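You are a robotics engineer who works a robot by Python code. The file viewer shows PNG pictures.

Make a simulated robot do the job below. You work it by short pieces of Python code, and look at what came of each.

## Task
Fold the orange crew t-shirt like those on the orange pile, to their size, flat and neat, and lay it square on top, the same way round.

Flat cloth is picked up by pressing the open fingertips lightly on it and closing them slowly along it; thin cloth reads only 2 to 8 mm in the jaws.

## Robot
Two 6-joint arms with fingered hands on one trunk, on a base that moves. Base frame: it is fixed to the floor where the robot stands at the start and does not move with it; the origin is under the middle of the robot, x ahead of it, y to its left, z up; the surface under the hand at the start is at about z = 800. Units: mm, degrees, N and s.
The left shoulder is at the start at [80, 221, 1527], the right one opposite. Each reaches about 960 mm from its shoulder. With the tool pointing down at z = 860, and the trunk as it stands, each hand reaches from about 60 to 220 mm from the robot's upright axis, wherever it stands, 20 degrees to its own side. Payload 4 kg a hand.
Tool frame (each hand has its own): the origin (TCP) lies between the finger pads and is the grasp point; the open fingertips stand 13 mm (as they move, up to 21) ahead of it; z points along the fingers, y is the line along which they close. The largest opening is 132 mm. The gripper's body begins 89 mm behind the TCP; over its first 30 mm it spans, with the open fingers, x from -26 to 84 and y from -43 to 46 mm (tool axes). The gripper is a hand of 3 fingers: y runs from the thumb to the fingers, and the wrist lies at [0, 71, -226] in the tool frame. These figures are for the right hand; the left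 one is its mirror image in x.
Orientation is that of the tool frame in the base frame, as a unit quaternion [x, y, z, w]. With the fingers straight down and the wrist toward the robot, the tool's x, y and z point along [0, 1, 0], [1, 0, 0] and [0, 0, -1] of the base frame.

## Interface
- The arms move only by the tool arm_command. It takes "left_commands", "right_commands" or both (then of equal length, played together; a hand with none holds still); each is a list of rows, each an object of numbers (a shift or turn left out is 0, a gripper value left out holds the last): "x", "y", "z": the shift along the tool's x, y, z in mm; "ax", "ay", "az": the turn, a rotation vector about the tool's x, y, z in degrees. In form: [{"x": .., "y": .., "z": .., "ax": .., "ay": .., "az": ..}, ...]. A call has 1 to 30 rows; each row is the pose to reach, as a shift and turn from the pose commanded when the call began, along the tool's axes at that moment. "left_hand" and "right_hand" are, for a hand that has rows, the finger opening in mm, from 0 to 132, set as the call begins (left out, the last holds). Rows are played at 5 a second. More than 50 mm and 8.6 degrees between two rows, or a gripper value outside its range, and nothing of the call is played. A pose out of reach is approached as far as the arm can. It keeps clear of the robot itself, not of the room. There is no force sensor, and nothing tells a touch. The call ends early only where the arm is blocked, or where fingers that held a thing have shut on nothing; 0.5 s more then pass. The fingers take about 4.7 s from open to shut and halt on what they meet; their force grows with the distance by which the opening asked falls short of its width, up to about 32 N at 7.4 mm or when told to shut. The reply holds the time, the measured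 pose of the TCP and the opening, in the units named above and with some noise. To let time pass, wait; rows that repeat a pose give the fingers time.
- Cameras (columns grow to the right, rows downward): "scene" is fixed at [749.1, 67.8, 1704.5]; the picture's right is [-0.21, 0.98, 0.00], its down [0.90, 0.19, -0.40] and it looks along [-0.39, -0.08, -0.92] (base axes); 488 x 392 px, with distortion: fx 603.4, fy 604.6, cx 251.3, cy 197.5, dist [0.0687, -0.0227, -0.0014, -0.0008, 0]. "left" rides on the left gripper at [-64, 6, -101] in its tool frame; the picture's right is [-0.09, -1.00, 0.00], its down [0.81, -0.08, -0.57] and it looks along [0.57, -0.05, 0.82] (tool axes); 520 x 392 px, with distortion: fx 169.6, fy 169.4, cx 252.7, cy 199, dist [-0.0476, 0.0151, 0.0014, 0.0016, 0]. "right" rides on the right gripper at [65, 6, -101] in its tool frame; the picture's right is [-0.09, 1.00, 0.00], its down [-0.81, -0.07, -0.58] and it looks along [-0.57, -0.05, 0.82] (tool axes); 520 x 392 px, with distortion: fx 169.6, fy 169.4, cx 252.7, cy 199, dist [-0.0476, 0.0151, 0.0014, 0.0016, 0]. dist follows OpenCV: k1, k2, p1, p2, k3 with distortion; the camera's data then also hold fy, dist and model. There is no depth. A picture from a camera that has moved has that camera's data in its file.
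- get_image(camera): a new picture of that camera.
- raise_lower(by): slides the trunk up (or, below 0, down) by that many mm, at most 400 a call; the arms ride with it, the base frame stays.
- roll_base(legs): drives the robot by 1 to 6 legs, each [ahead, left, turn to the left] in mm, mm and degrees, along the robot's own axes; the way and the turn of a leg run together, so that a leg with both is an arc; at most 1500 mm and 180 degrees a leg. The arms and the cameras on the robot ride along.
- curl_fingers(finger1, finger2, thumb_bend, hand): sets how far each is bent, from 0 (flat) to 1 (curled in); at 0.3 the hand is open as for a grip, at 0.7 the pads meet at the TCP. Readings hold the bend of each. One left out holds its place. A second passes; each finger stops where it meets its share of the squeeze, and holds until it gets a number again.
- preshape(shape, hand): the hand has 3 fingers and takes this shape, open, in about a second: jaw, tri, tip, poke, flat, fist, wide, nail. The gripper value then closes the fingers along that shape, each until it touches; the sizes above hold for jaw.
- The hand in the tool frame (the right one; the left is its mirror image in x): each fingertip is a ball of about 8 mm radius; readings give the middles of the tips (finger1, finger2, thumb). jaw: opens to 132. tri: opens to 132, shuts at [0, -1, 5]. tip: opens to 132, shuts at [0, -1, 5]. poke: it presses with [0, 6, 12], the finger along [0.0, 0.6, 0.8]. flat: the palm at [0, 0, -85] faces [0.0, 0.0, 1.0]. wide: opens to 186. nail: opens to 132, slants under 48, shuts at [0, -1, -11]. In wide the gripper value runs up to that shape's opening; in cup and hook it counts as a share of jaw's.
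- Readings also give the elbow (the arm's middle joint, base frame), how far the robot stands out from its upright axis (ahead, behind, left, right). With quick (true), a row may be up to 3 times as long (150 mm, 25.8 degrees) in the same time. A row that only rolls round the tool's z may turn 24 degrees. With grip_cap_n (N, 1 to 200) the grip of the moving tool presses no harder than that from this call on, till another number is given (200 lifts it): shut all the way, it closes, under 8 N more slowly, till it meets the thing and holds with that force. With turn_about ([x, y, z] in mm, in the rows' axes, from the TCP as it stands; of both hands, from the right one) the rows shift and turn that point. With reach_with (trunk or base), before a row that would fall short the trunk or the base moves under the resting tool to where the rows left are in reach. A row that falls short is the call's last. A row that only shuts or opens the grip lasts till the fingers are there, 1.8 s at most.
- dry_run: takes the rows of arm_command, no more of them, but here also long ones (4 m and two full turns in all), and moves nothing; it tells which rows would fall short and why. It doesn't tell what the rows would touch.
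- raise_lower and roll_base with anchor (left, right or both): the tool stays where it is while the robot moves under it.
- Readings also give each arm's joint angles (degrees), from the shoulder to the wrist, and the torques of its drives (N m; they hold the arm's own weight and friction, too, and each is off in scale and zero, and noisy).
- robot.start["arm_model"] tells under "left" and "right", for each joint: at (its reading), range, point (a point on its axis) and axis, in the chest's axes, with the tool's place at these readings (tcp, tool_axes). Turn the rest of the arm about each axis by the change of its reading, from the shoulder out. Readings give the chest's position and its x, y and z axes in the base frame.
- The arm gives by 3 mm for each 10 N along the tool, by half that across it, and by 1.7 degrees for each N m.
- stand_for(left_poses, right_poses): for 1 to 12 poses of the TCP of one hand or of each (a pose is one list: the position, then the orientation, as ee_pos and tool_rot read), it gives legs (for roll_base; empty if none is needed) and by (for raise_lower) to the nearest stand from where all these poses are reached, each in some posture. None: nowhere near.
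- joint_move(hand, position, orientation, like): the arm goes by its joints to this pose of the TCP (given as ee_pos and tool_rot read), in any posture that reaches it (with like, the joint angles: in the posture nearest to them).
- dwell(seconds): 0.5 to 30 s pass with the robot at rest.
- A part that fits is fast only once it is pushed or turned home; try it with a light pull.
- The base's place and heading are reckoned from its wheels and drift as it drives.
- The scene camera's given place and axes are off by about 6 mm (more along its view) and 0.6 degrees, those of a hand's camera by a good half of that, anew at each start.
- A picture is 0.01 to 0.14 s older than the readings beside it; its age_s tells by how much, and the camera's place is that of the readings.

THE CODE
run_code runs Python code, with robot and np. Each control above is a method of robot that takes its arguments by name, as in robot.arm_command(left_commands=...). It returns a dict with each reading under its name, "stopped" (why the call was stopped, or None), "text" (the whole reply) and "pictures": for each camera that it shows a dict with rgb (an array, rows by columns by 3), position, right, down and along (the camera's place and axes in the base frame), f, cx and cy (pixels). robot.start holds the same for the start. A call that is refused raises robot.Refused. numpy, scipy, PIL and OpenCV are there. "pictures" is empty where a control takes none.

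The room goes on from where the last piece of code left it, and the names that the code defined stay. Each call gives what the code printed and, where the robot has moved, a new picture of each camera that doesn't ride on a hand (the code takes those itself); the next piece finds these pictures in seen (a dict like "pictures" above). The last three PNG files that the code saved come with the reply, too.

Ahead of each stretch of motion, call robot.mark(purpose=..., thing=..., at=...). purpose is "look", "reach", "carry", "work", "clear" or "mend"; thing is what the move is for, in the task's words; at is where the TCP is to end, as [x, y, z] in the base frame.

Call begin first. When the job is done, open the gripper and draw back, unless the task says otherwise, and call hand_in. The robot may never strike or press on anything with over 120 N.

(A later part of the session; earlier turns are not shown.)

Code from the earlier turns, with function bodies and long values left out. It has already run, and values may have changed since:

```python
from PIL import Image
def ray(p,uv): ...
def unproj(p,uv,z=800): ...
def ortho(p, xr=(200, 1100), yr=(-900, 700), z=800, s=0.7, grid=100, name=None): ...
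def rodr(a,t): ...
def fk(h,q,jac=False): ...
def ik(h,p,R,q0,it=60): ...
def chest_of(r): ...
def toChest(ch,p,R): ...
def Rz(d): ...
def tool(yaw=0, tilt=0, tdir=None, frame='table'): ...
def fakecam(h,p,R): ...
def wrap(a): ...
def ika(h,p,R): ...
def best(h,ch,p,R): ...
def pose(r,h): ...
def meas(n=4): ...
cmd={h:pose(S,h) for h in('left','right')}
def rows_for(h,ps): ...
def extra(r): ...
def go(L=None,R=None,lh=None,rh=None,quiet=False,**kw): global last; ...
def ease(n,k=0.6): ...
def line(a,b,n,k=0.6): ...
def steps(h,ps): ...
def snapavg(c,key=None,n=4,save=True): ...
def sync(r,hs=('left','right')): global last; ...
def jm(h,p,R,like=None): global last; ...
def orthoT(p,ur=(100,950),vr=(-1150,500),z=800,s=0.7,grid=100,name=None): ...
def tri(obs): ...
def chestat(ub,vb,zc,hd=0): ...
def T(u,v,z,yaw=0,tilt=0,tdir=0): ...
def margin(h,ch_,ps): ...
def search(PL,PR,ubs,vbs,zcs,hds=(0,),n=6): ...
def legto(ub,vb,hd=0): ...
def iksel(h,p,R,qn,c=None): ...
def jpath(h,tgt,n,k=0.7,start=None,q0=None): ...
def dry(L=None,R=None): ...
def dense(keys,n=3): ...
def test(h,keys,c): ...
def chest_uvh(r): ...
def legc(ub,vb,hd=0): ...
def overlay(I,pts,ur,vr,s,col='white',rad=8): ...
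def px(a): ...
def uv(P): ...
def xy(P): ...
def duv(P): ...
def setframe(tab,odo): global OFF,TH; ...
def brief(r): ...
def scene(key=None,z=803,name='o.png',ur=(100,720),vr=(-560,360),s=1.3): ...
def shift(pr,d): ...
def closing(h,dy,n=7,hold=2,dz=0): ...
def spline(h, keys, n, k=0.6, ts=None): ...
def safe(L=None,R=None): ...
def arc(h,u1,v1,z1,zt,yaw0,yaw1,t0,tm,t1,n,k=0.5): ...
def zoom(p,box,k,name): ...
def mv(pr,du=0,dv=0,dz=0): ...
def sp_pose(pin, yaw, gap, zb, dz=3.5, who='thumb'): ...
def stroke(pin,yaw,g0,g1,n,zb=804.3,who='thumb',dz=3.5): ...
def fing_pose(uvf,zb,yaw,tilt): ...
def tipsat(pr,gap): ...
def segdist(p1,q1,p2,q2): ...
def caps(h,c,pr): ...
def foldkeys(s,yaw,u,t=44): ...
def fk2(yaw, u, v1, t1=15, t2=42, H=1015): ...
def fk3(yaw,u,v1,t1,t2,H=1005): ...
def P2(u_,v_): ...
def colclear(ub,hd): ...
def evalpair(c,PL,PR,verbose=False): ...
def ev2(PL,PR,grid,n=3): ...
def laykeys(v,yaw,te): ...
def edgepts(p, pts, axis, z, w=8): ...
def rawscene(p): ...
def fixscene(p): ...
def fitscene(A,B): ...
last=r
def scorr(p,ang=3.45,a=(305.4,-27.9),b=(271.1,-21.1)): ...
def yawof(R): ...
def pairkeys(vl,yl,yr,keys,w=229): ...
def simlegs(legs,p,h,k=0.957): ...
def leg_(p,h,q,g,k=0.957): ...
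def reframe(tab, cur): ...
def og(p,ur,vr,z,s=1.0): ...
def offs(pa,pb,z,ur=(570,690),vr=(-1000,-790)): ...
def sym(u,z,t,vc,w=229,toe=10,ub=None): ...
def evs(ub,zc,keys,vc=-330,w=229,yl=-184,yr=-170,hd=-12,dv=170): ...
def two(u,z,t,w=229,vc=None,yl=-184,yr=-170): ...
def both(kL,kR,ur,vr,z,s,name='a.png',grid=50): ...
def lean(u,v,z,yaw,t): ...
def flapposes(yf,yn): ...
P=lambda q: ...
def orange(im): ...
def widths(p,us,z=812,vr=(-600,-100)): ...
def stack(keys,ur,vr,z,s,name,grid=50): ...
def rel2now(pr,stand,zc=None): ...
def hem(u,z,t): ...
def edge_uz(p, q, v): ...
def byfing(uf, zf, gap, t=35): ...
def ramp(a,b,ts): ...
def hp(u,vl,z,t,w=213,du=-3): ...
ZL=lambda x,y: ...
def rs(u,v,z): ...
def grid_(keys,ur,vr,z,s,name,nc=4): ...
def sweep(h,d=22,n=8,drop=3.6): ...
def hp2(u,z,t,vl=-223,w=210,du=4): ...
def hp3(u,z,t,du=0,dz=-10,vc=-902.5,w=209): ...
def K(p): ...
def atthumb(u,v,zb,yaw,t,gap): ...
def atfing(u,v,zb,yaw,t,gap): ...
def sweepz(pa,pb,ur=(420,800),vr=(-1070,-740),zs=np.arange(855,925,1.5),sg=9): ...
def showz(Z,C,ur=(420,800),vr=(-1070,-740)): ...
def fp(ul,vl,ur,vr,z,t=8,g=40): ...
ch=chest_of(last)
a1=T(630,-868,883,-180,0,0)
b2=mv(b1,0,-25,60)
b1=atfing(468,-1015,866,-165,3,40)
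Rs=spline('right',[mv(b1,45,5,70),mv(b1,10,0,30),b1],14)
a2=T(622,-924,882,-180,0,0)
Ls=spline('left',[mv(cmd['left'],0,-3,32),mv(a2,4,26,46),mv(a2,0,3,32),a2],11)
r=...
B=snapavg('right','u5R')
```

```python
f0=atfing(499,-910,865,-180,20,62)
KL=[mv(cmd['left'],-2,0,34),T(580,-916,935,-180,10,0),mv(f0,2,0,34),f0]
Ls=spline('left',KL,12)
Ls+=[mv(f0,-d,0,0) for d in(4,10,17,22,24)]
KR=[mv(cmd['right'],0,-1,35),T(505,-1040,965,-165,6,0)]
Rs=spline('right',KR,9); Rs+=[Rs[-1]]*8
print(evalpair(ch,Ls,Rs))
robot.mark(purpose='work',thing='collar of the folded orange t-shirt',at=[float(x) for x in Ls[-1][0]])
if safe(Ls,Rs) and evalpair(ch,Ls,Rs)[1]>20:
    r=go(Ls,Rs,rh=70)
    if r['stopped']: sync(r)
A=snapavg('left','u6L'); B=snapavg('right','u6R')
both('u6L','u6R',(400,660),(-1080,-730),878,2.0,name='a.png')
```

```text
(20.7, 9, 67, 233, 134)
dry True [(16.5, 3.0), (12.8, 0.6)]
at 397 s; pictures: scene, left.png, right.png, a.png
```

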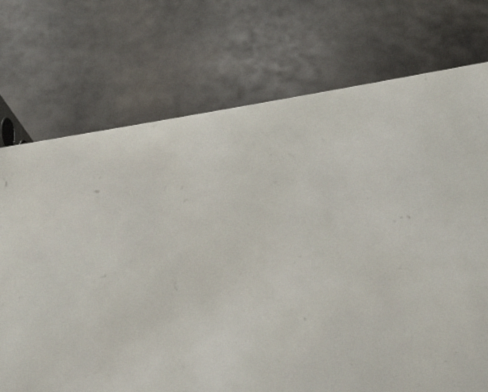

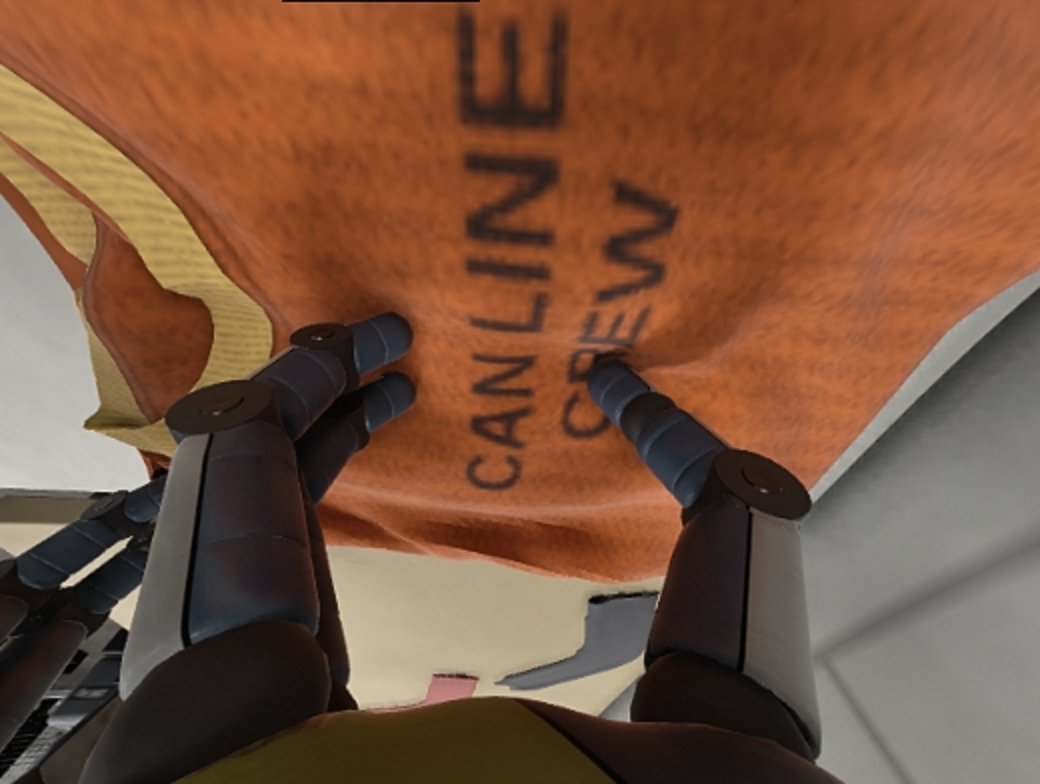

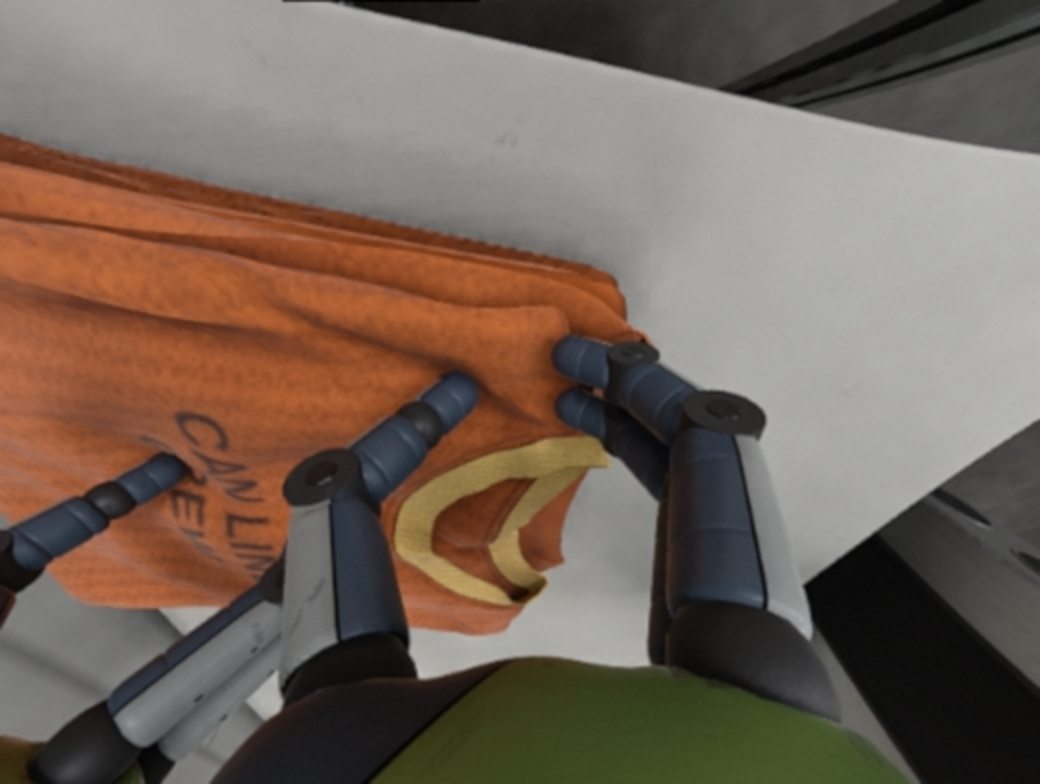

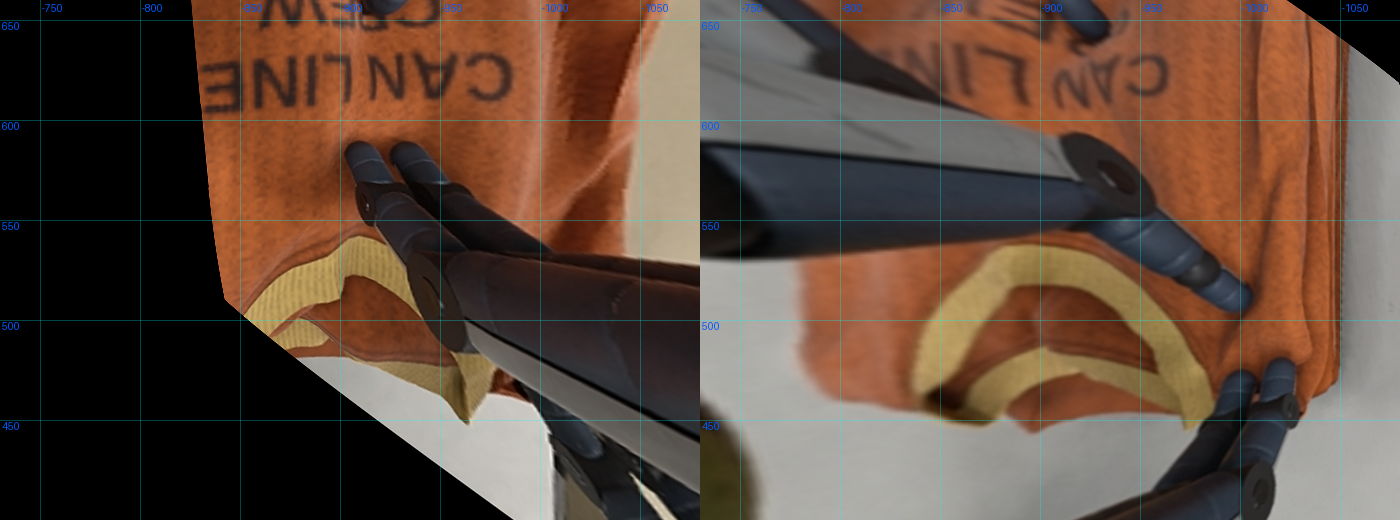

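```python
f0=atfing(500,-903,865,-180,20,62)
KL=[mv(cmd['left'],-2,2,34),T(580,-910,935,-180,10,0),mv(f0,2,0,34),f0]
Ls=spline('left',KL,12)
Ls+=[mv(f0,-d,0,0) for d in(4,10,17,22,24)]
KR=[mv(cmd['right'],0,-3,35),T(505,-1070,975,-165,6,0)]
Rs=spline('right',KR,7); Rs+=[Rs[-1]]*10
e=evalpair(ch,Ls,Rs); print(e)
robot.mark(purpose='work',thing='collar of the folded orange t-shirt',at=[float(x) for x in Ls[-1][0]])
if safe(Ls,Rs) and e[1]>20:
    r=go(Ls,Rs,rh=70)
    if r['stopped']: sync(r)
A=snapavg('left','u6L'); B=snapavg('right','u6R')
both('u6L','u6R',(400,660),(-1080,-730),878,2.0,name='a.png')
```

```text
(21.3, 30, 67, 233, 134)
dry True [(16.5, 3.0), (21.3, 0.8)] 
t 401.0 stopped None chest [ 108.4 -757.8 1524.4] -11.161361892520778
  left uvz [ 511.6 -902.5  890.4] err [ 0.1  0.5 -0.8] 0.1deg gap 61.9 tips [[-12.0, 38.7, 5.3], [12.7, 39.9, 6.0], [0.2, -39.8, 3.5]] q [-57.0, -0.2, 0.0, 84.7, -60.0, -68.4, -96.1] tq [-0.91, 8.43, -0.11, 7.91, -0.68, 0.08, 0.12]
  right uvz [  504.6 -1069.4   974.7] err [-0.4  0.6 -0.3] 0.2deg gap 69.2 tips [[11.4, 42.6, 5.4], [-11.7, 42.7, 4.6], [0.1, -43.8, 3.8]] q [8.8, -14.1, 0.0, 117.3, 25.8, -65.0, 141.6] tq [0.23, 4.32, -1.8, 8.5, -0.14, 0.02, 0.05]
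["left joints allow a turn about the tool's z of: [50.0, -100.0]", "right joints allow a turn about the tool's z of: [20.0, -80.0]"]
at 401 s; pictures: scene, left.png, right.png, a.png
```

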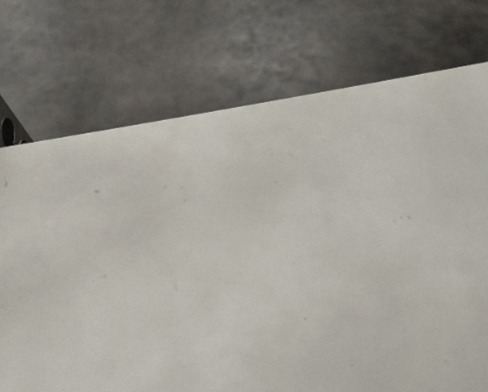

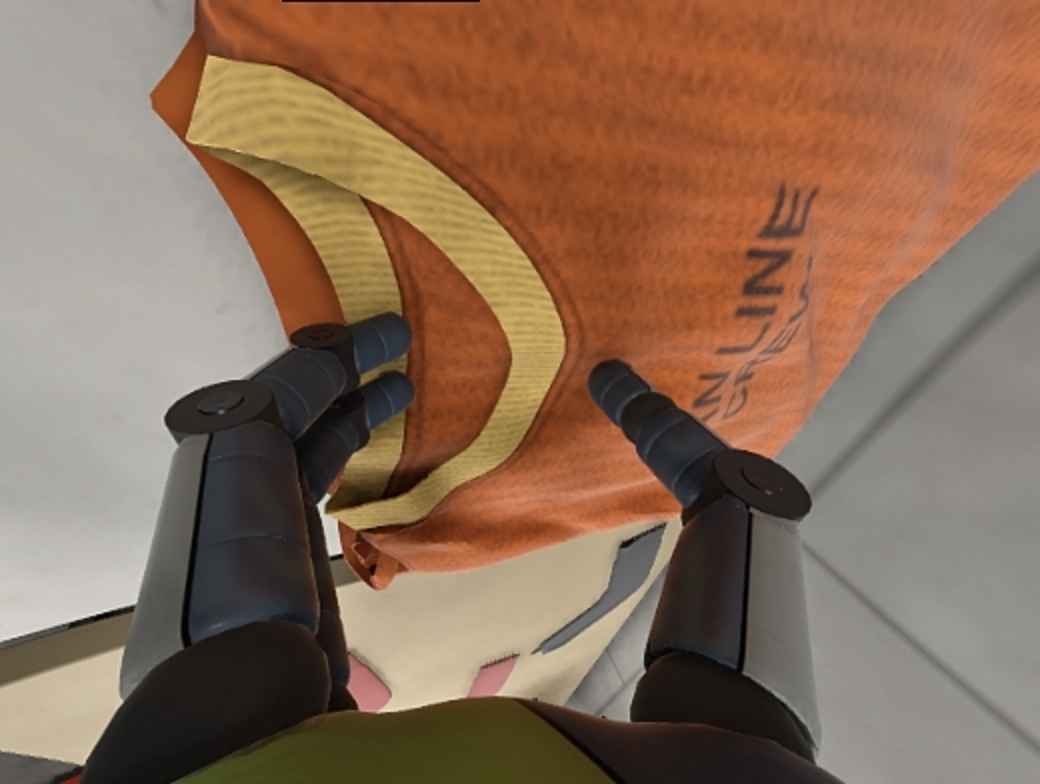

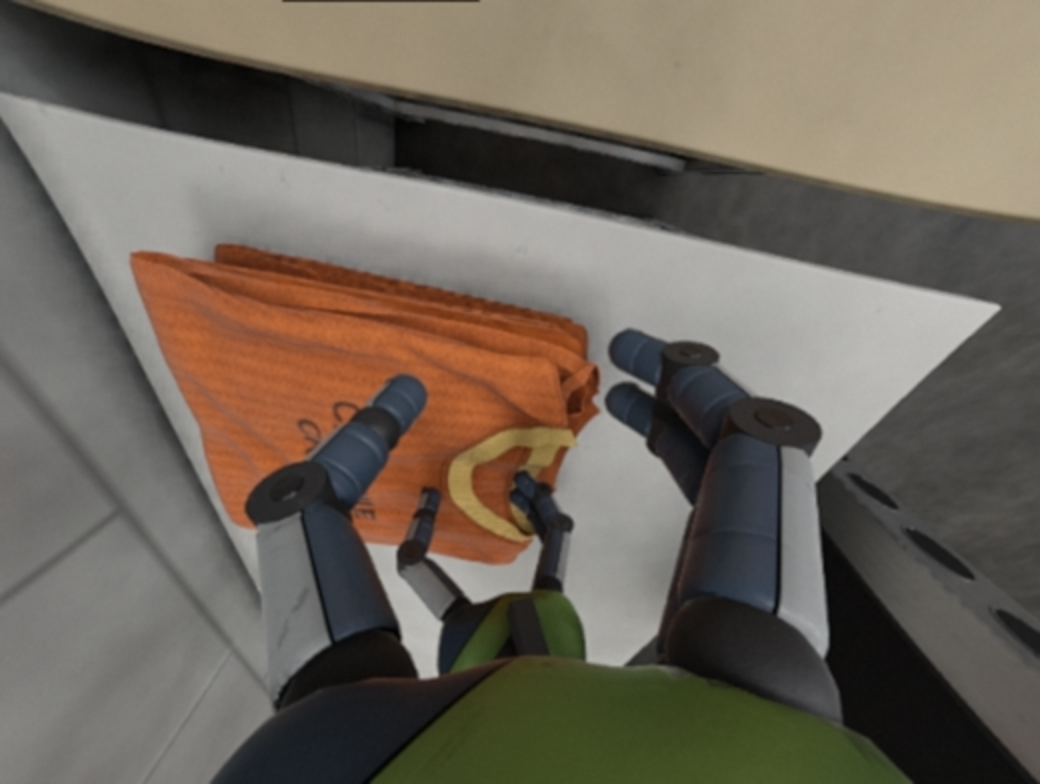

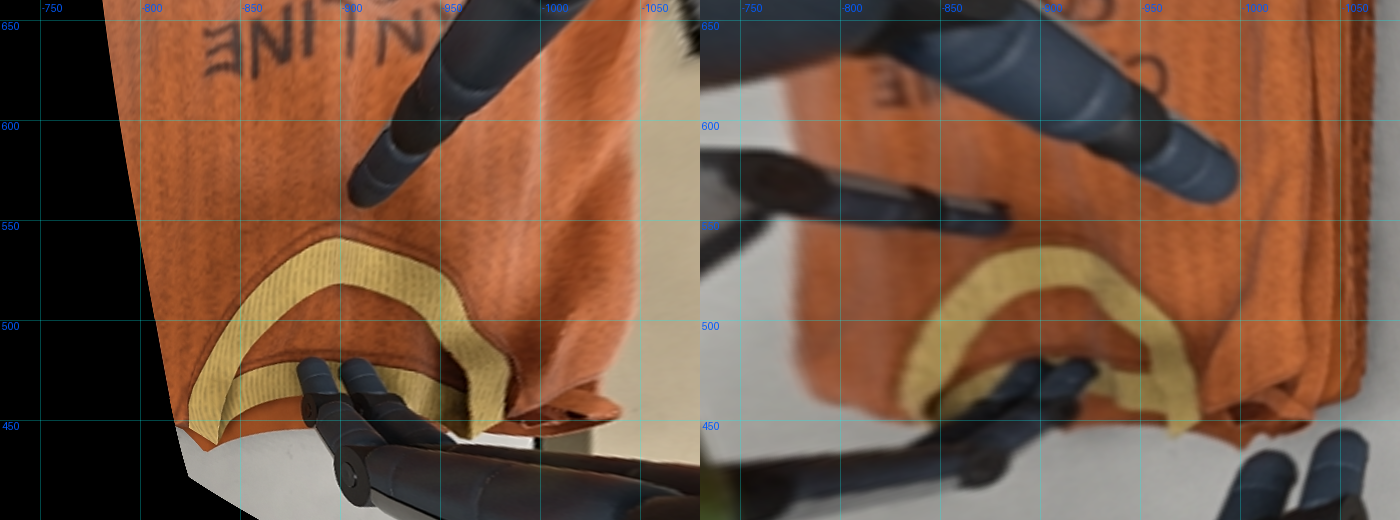

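```python
KL=[mv(cmd['left'],0,2,40),T(535,-850,995,-180,10,0),T(590,-790,1040,-180,3,0)]
KR=[T(540,-1050,1010,-165,5,0),T(590,-1020,1040,-165,3,0)]
Ls=spline('left',KL,11); Rs=spline('right',KR,11)
e=evalpair(ch,Ls,Rs); print(e)
robot.mark(purpose='clear',thing='folded orange t-shirt',at=[float(x) for x in Ls[-1][0]])
if safe(Ls,Rs) and e[1]>20:
    r=go(Ls,Rs,lh=132,rh=132)
    if r['stopped']: sync(r)
A=snapavg('left','v1L',n=10); B=snapavg('right','v1R',n=10)
both('v1L','v1R',(380,860),(-1120,-680),882,1.6,name='a.png')
Z,C=sweepz(A,B,zs=np.arange(866,915,1.5)); showz(Z,C)
```

```text
(13.5, 52, 76, 270, 150)
dry True [(24.0, 2.7), (13.8, 0.4)] 
t 403.7 stopped None chest [ 109.2 -757.5 1524.4] -11.155850456249254
  left uvz [ 589.8 -789.3 1039.5] err [-0.2  0.7 -0.5] 0.4deg gap 131.1 tips [[-12.0, 74.3, 5.1], [11.2, 73.9, 5.2], [0.1, -74.1, 3.7]] q [-29.1, -0.3, 0.0, 115.6, -26.8, -80.5, -143.9] tq [0.2, 9.09, 0.19, 7.96, -0.35, 0.41, 0.06]
  right uvz [  589.7 -1018.6  1040.3] err [-0.3  1.4  0.3] 0.2deg gap 131.9 tips [[12.1, 74.1, 4.8], [-12.3, 74.2, 4.5], [-0.3, -74.8, 4.2]] q [-3.7, 0.7, 0.0, 114.8, 15.0, -74.8, 158.7] tq [0.37, 10.05, -1.93, 7.7, -0.24, 0.05, 0.02]
["left joints allow a turn about the tool's z of: [20.0, -60.0]", "right joints allow a turn about the tool's z of: [10.0, -70.0]"]
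      -780  -800  -820  -840  -860  -880  -900  -920  -940  -960  -980 -1000 -1020 -1040
770     .     .     .     .     .     .     .     .     .   900   891     .     .     .
750     .     .     .     .     .     .     .     .   914   908   894     .     .     .
730     .     .     .     .     .   881     .   878   876   885     .   881     .   884
710     .     .     .     .     .   885   878   878   887   867     .     .     .   884
690     .     .   882   870     .   879   879   878   887   887   897     .     .     .
670     .     .   882     .     .     .     .     .     .   888   879   885   908     .
650     .   908     .     .   884     .     .     .     .   888     .   911   909     .
630     .     .     .     .     .     .     .     .     .     .   888     .   908     .
610     .     .     .     .     .   894   881   893     .     .   888     .   909   887
590     .     .     .     .     .     .     .     .   893     .   888   908   885   885
570     .     .     .   867   884   888     .     .   888   885   887   882   885   885
550     .     .   876     .   885   882   879   878     .   885     .   882   885   885
530   867     .     .     .   882   882   878   876   879   879   881   881   885   887
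510   867   875   908   881   881   879   875   875   878   878   878   885   887   887
490     .   878     .   879   873   873   869   873   876   876   887   887     .     .
470     .     .   876     .   867   866   866   867     .     .     .     .     .     .
450   867     .     .     .     .   866     .     .     .     .     .     .     .   912
at 404 s; pictures: scene, left.png, right.png, a.png
```

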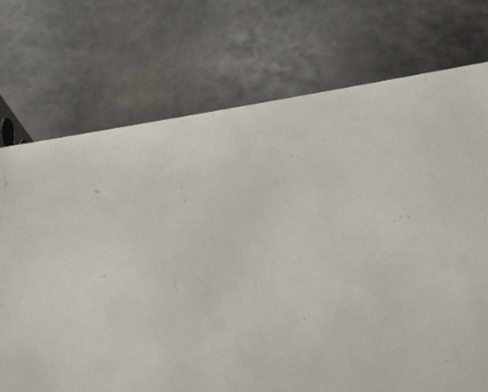

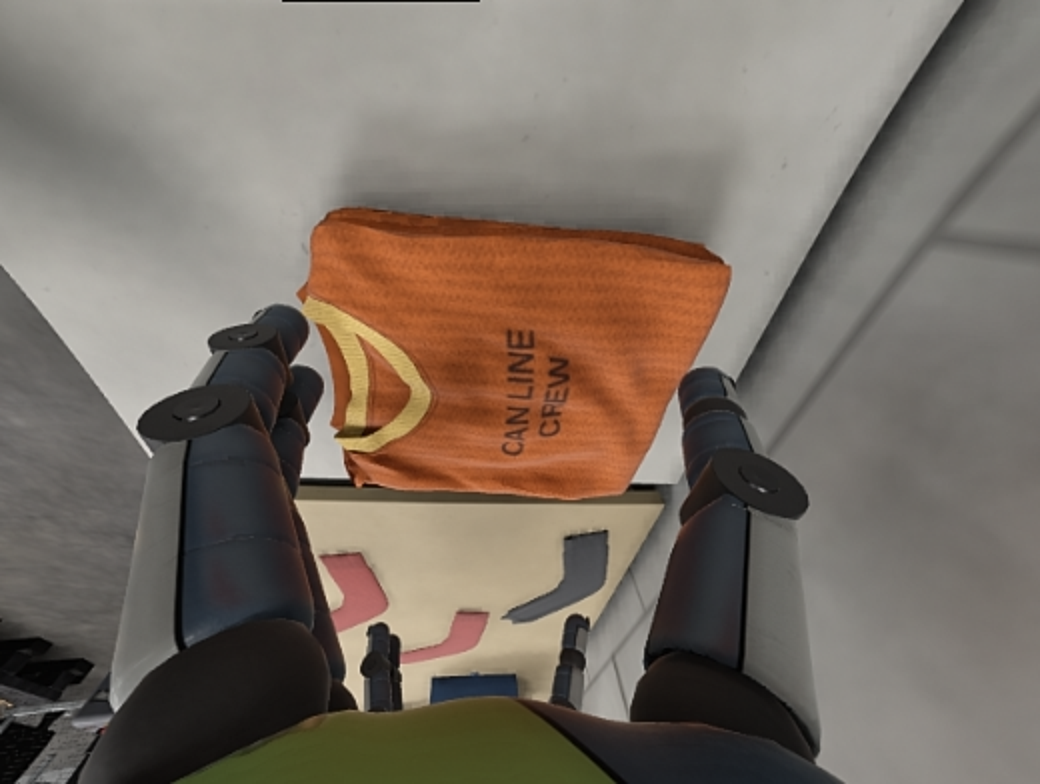

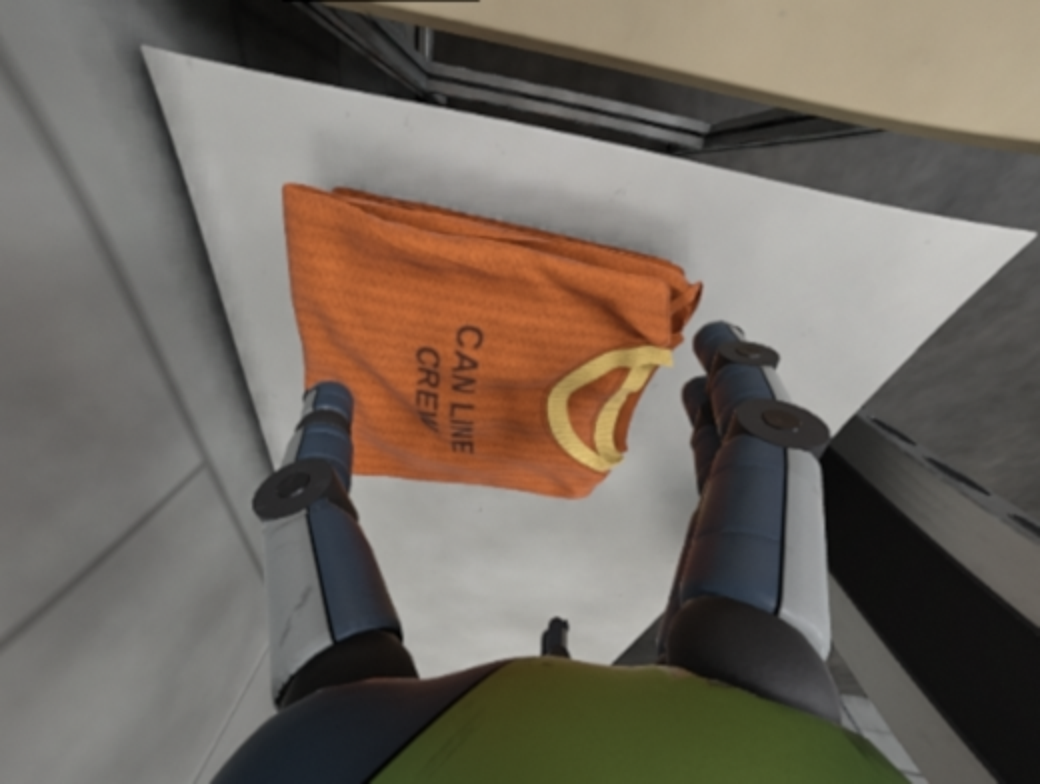

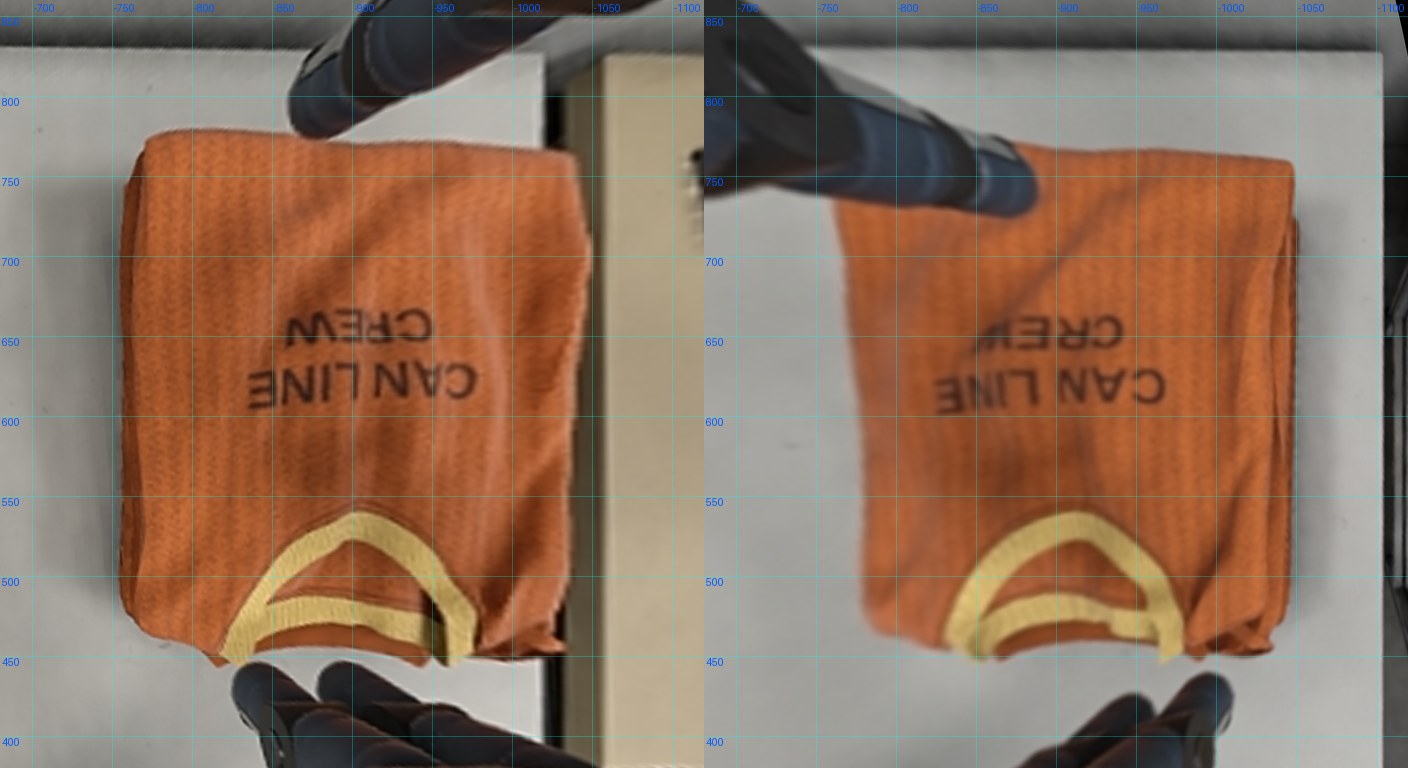

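```python
pts={}
for nm,a_,b_ in[('farR',(624,494),(285,184)),('Lsh',(314,231),(587,497)),('collarR',(336,439),(672,364)),('collarL',(303,312),(620,462)),('Rhem',(359,487),(701,285)),('Rsh',(372,485),(668,284)),('pile collarL',(297,293),(627,451))]:
    pts[nm]=tri([(A,px(a_)),(B,px(b_))]); print(nm,pts[nm])
print('farL',uv(unproj(A,px([(730,267)]),882)))
def outline(p,z,side):
    im=np.asarray(orthoT(p,(400,820),(-1080,-730),z,1.0,0)); m=orange(im)
    return [(u,int(-730-(np.where(m[820-u])[0][0 if side=='L' else -1]))) for u in range(480,761,40)]
print('left edge (incl. pile)',outline(A,865,'L')); print('right edge (incl. pile)',outline(B,865,'R'))
Image.fromarray(A['rgb']).crop((130,85,385,265)).resize((1275,900),Image.BICUBIC).save('b.png')
Image.fromarray(B['rgb']).crop((125,75,370,265)).resize((1225,950),Image.BICUBIC).save('c.png')
```

```text
farR (array([  766.6, -1045.8,   874.5]), [np.float64(4.2), np.float64(4.2)])
Lsh (array([ 459.4, -773.2,  870.2]), [np.float64(1.1), np.float64(1.1)])
collarR (array([ 443.6, -965. ,  878.1]), [np.float64(0.2), np.float64(0.2)])
collarL (array([ 439.3, -835.2,  869. ]), [np.float64(0.9), np.float64(0.9)])
Rhem (array([  455.2, -1033.5,   882. ]), [np.float64(1.2), np.float64(1.2)])
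Rsh (array([  474. , -1028.9,   880.8]), [np.float64(3.0), np.float64(3.0)])
pile collarL (array([ 423. , -829.5,  841.3]), [np.float64(0.2), np.float64(0.2)])
farL [[ 772.6 -771.7  882. ]]
left edge (incl. pile) [(480, -758), (520, -758), (560, -758), (600, -759), (640, -759), (680, -757), (720, -758), (760, -764)]
right edge (incl. pile) [(480, -1042), (520, -1043), (560, -1045), (600, -1045), (640, -1046), (680, -1047), (720, -1049), (760, -1046)]
at 404 s; pictures: b.png, c.png
```

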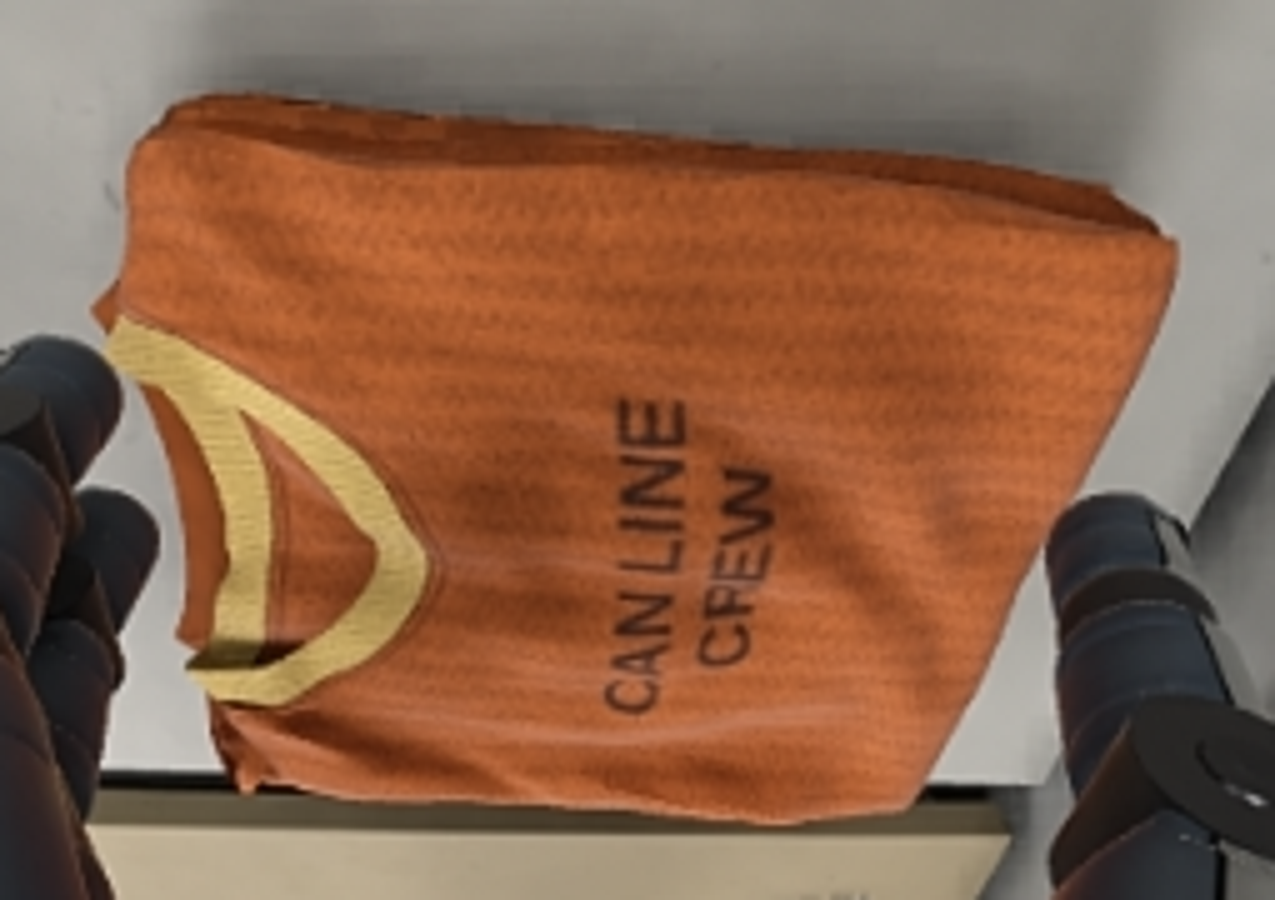

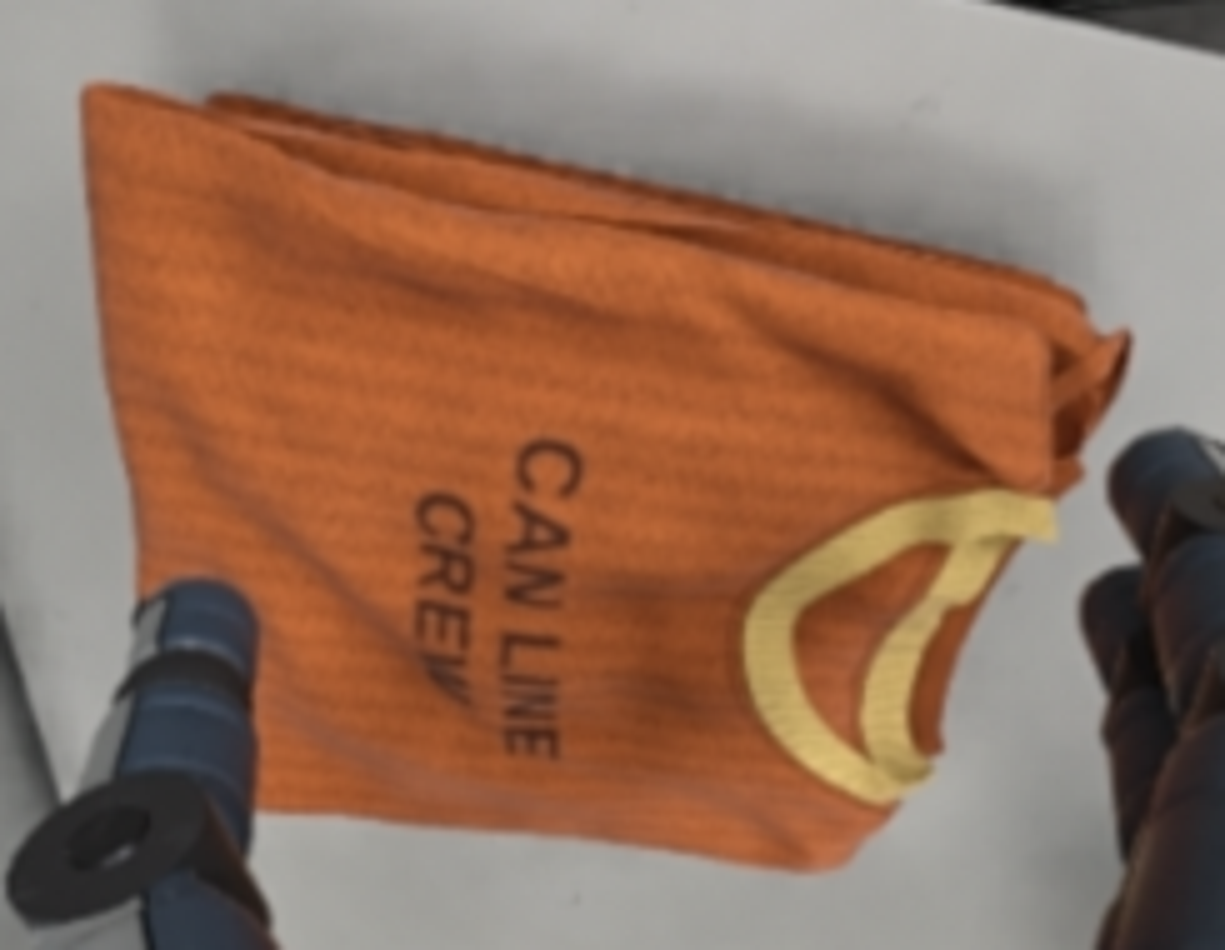

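```python
ch=chest_of(last)
a,b=T(470,-750,1090,-175,12,0),T(470,-1030,1090,-160,12,0)
Ls=line(cmd['left'],a,8); Rs=line(cmd['right'],b,8)
e=evalpair(ch,Ls,Rs); print(e)
robot.mark(purpose='clear',thing='folded orange t-shirt on the pile',at=[float(x) for x in b[0]])
if safe(Ls,Rs) and e[1]>20 and e[2]>20:
    r=go(Ls,Rs)
    if r['stopped']: sync(r)
A=snapavg('left','w1L',n=8); B=snapavg('right','w1R',n=8)
both('w1L','w1R',(380,860),(-1120,-680),878,1.6,name='a.png')
```

```text
(7.8, 123, 49, 281, 287)
dry True [(21.8, 1.6), (20.9, 1.6)] 
t 405.8 stopped None chest [ 107.3 -756.7 1524.4] -11.155850456249254
  left uvz [ 469.5 -748.8 1089.1] err [-0.5  1.2 -0.9] 0.3deg gap 131.1 tips [[-12.0, 74.3, 5.1], [11.2, 73.9, 5.2], [0.1, -74.1, 3.7]] q [-46.9, -18.0, 0.0, 138.1, -44.3, -89.4, -128.6] tq [-0.47, 2.68, 0.1, 7.63, -0.46, 0.44, 0.07]
  right uvz [  469.5 -1028.5  1090.4] err [-0.5  1.5  0.4] 0.1deg gap 131.9 tips [[12.1, 74.1, 4.8], [-12.3, 74.2, 4.5], [-0.3, -74.8, 4.2]] q [5.4, -19.6, 0.0, 139.8, 26.0, -75.4, 145.8] tq [0.52, 2.44, -1.98, 8.06, -0.2, 0.02, 0.06]
["left joints allow a turn about the tool's z of: [40.0, -40.0]", "right joints allow a turn about the tool's z of: [20.0, -60.0]"]
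at 406 s; pictures: scene, left.png, right.png, a.png
```

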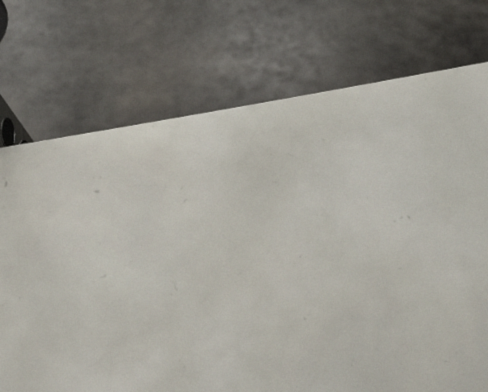

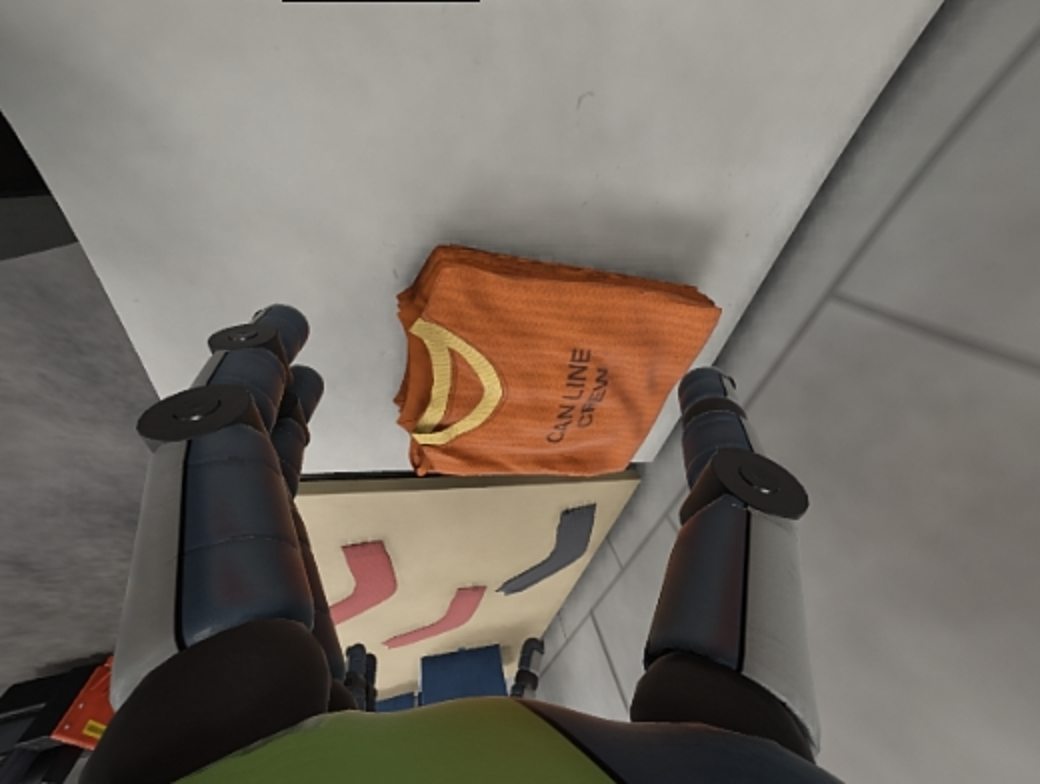

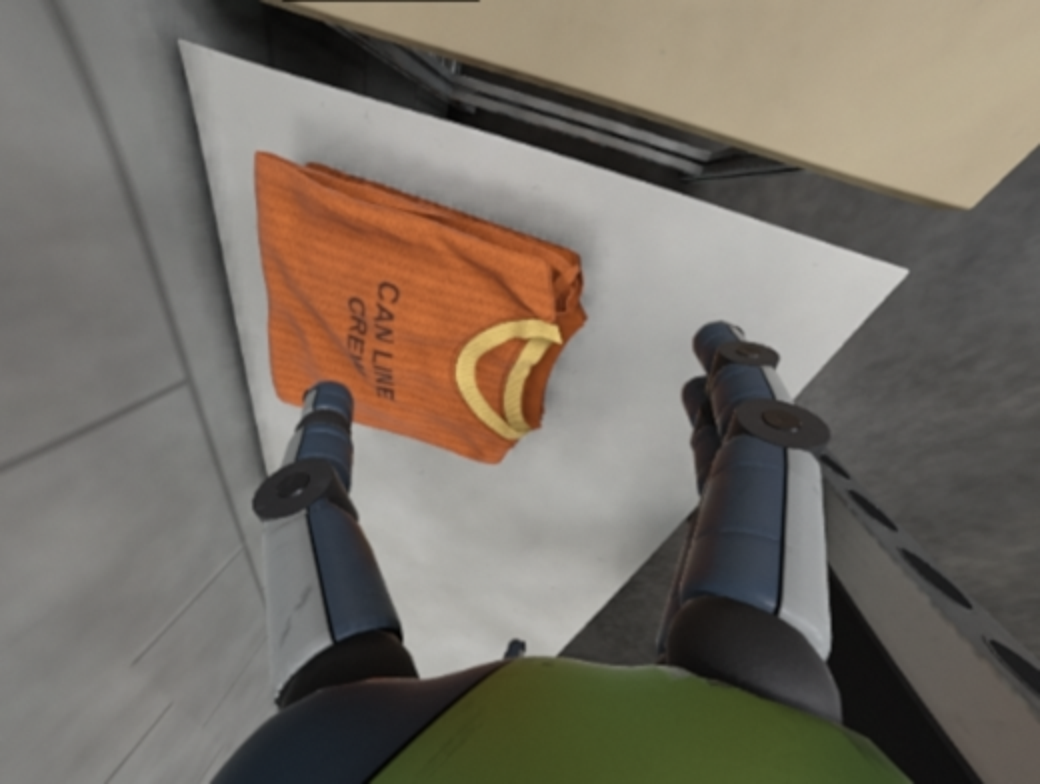

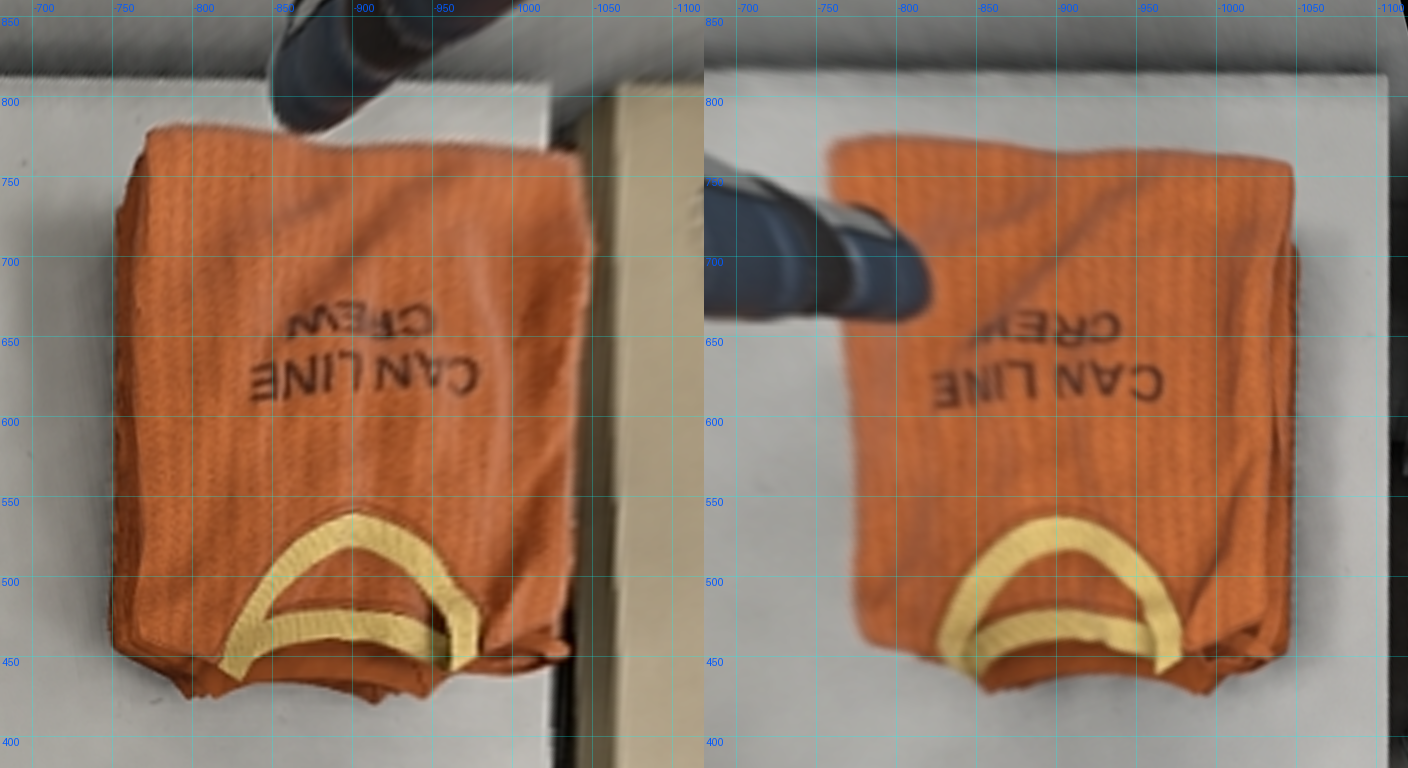

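Request:
hand_in()

```text
Handed in.
```

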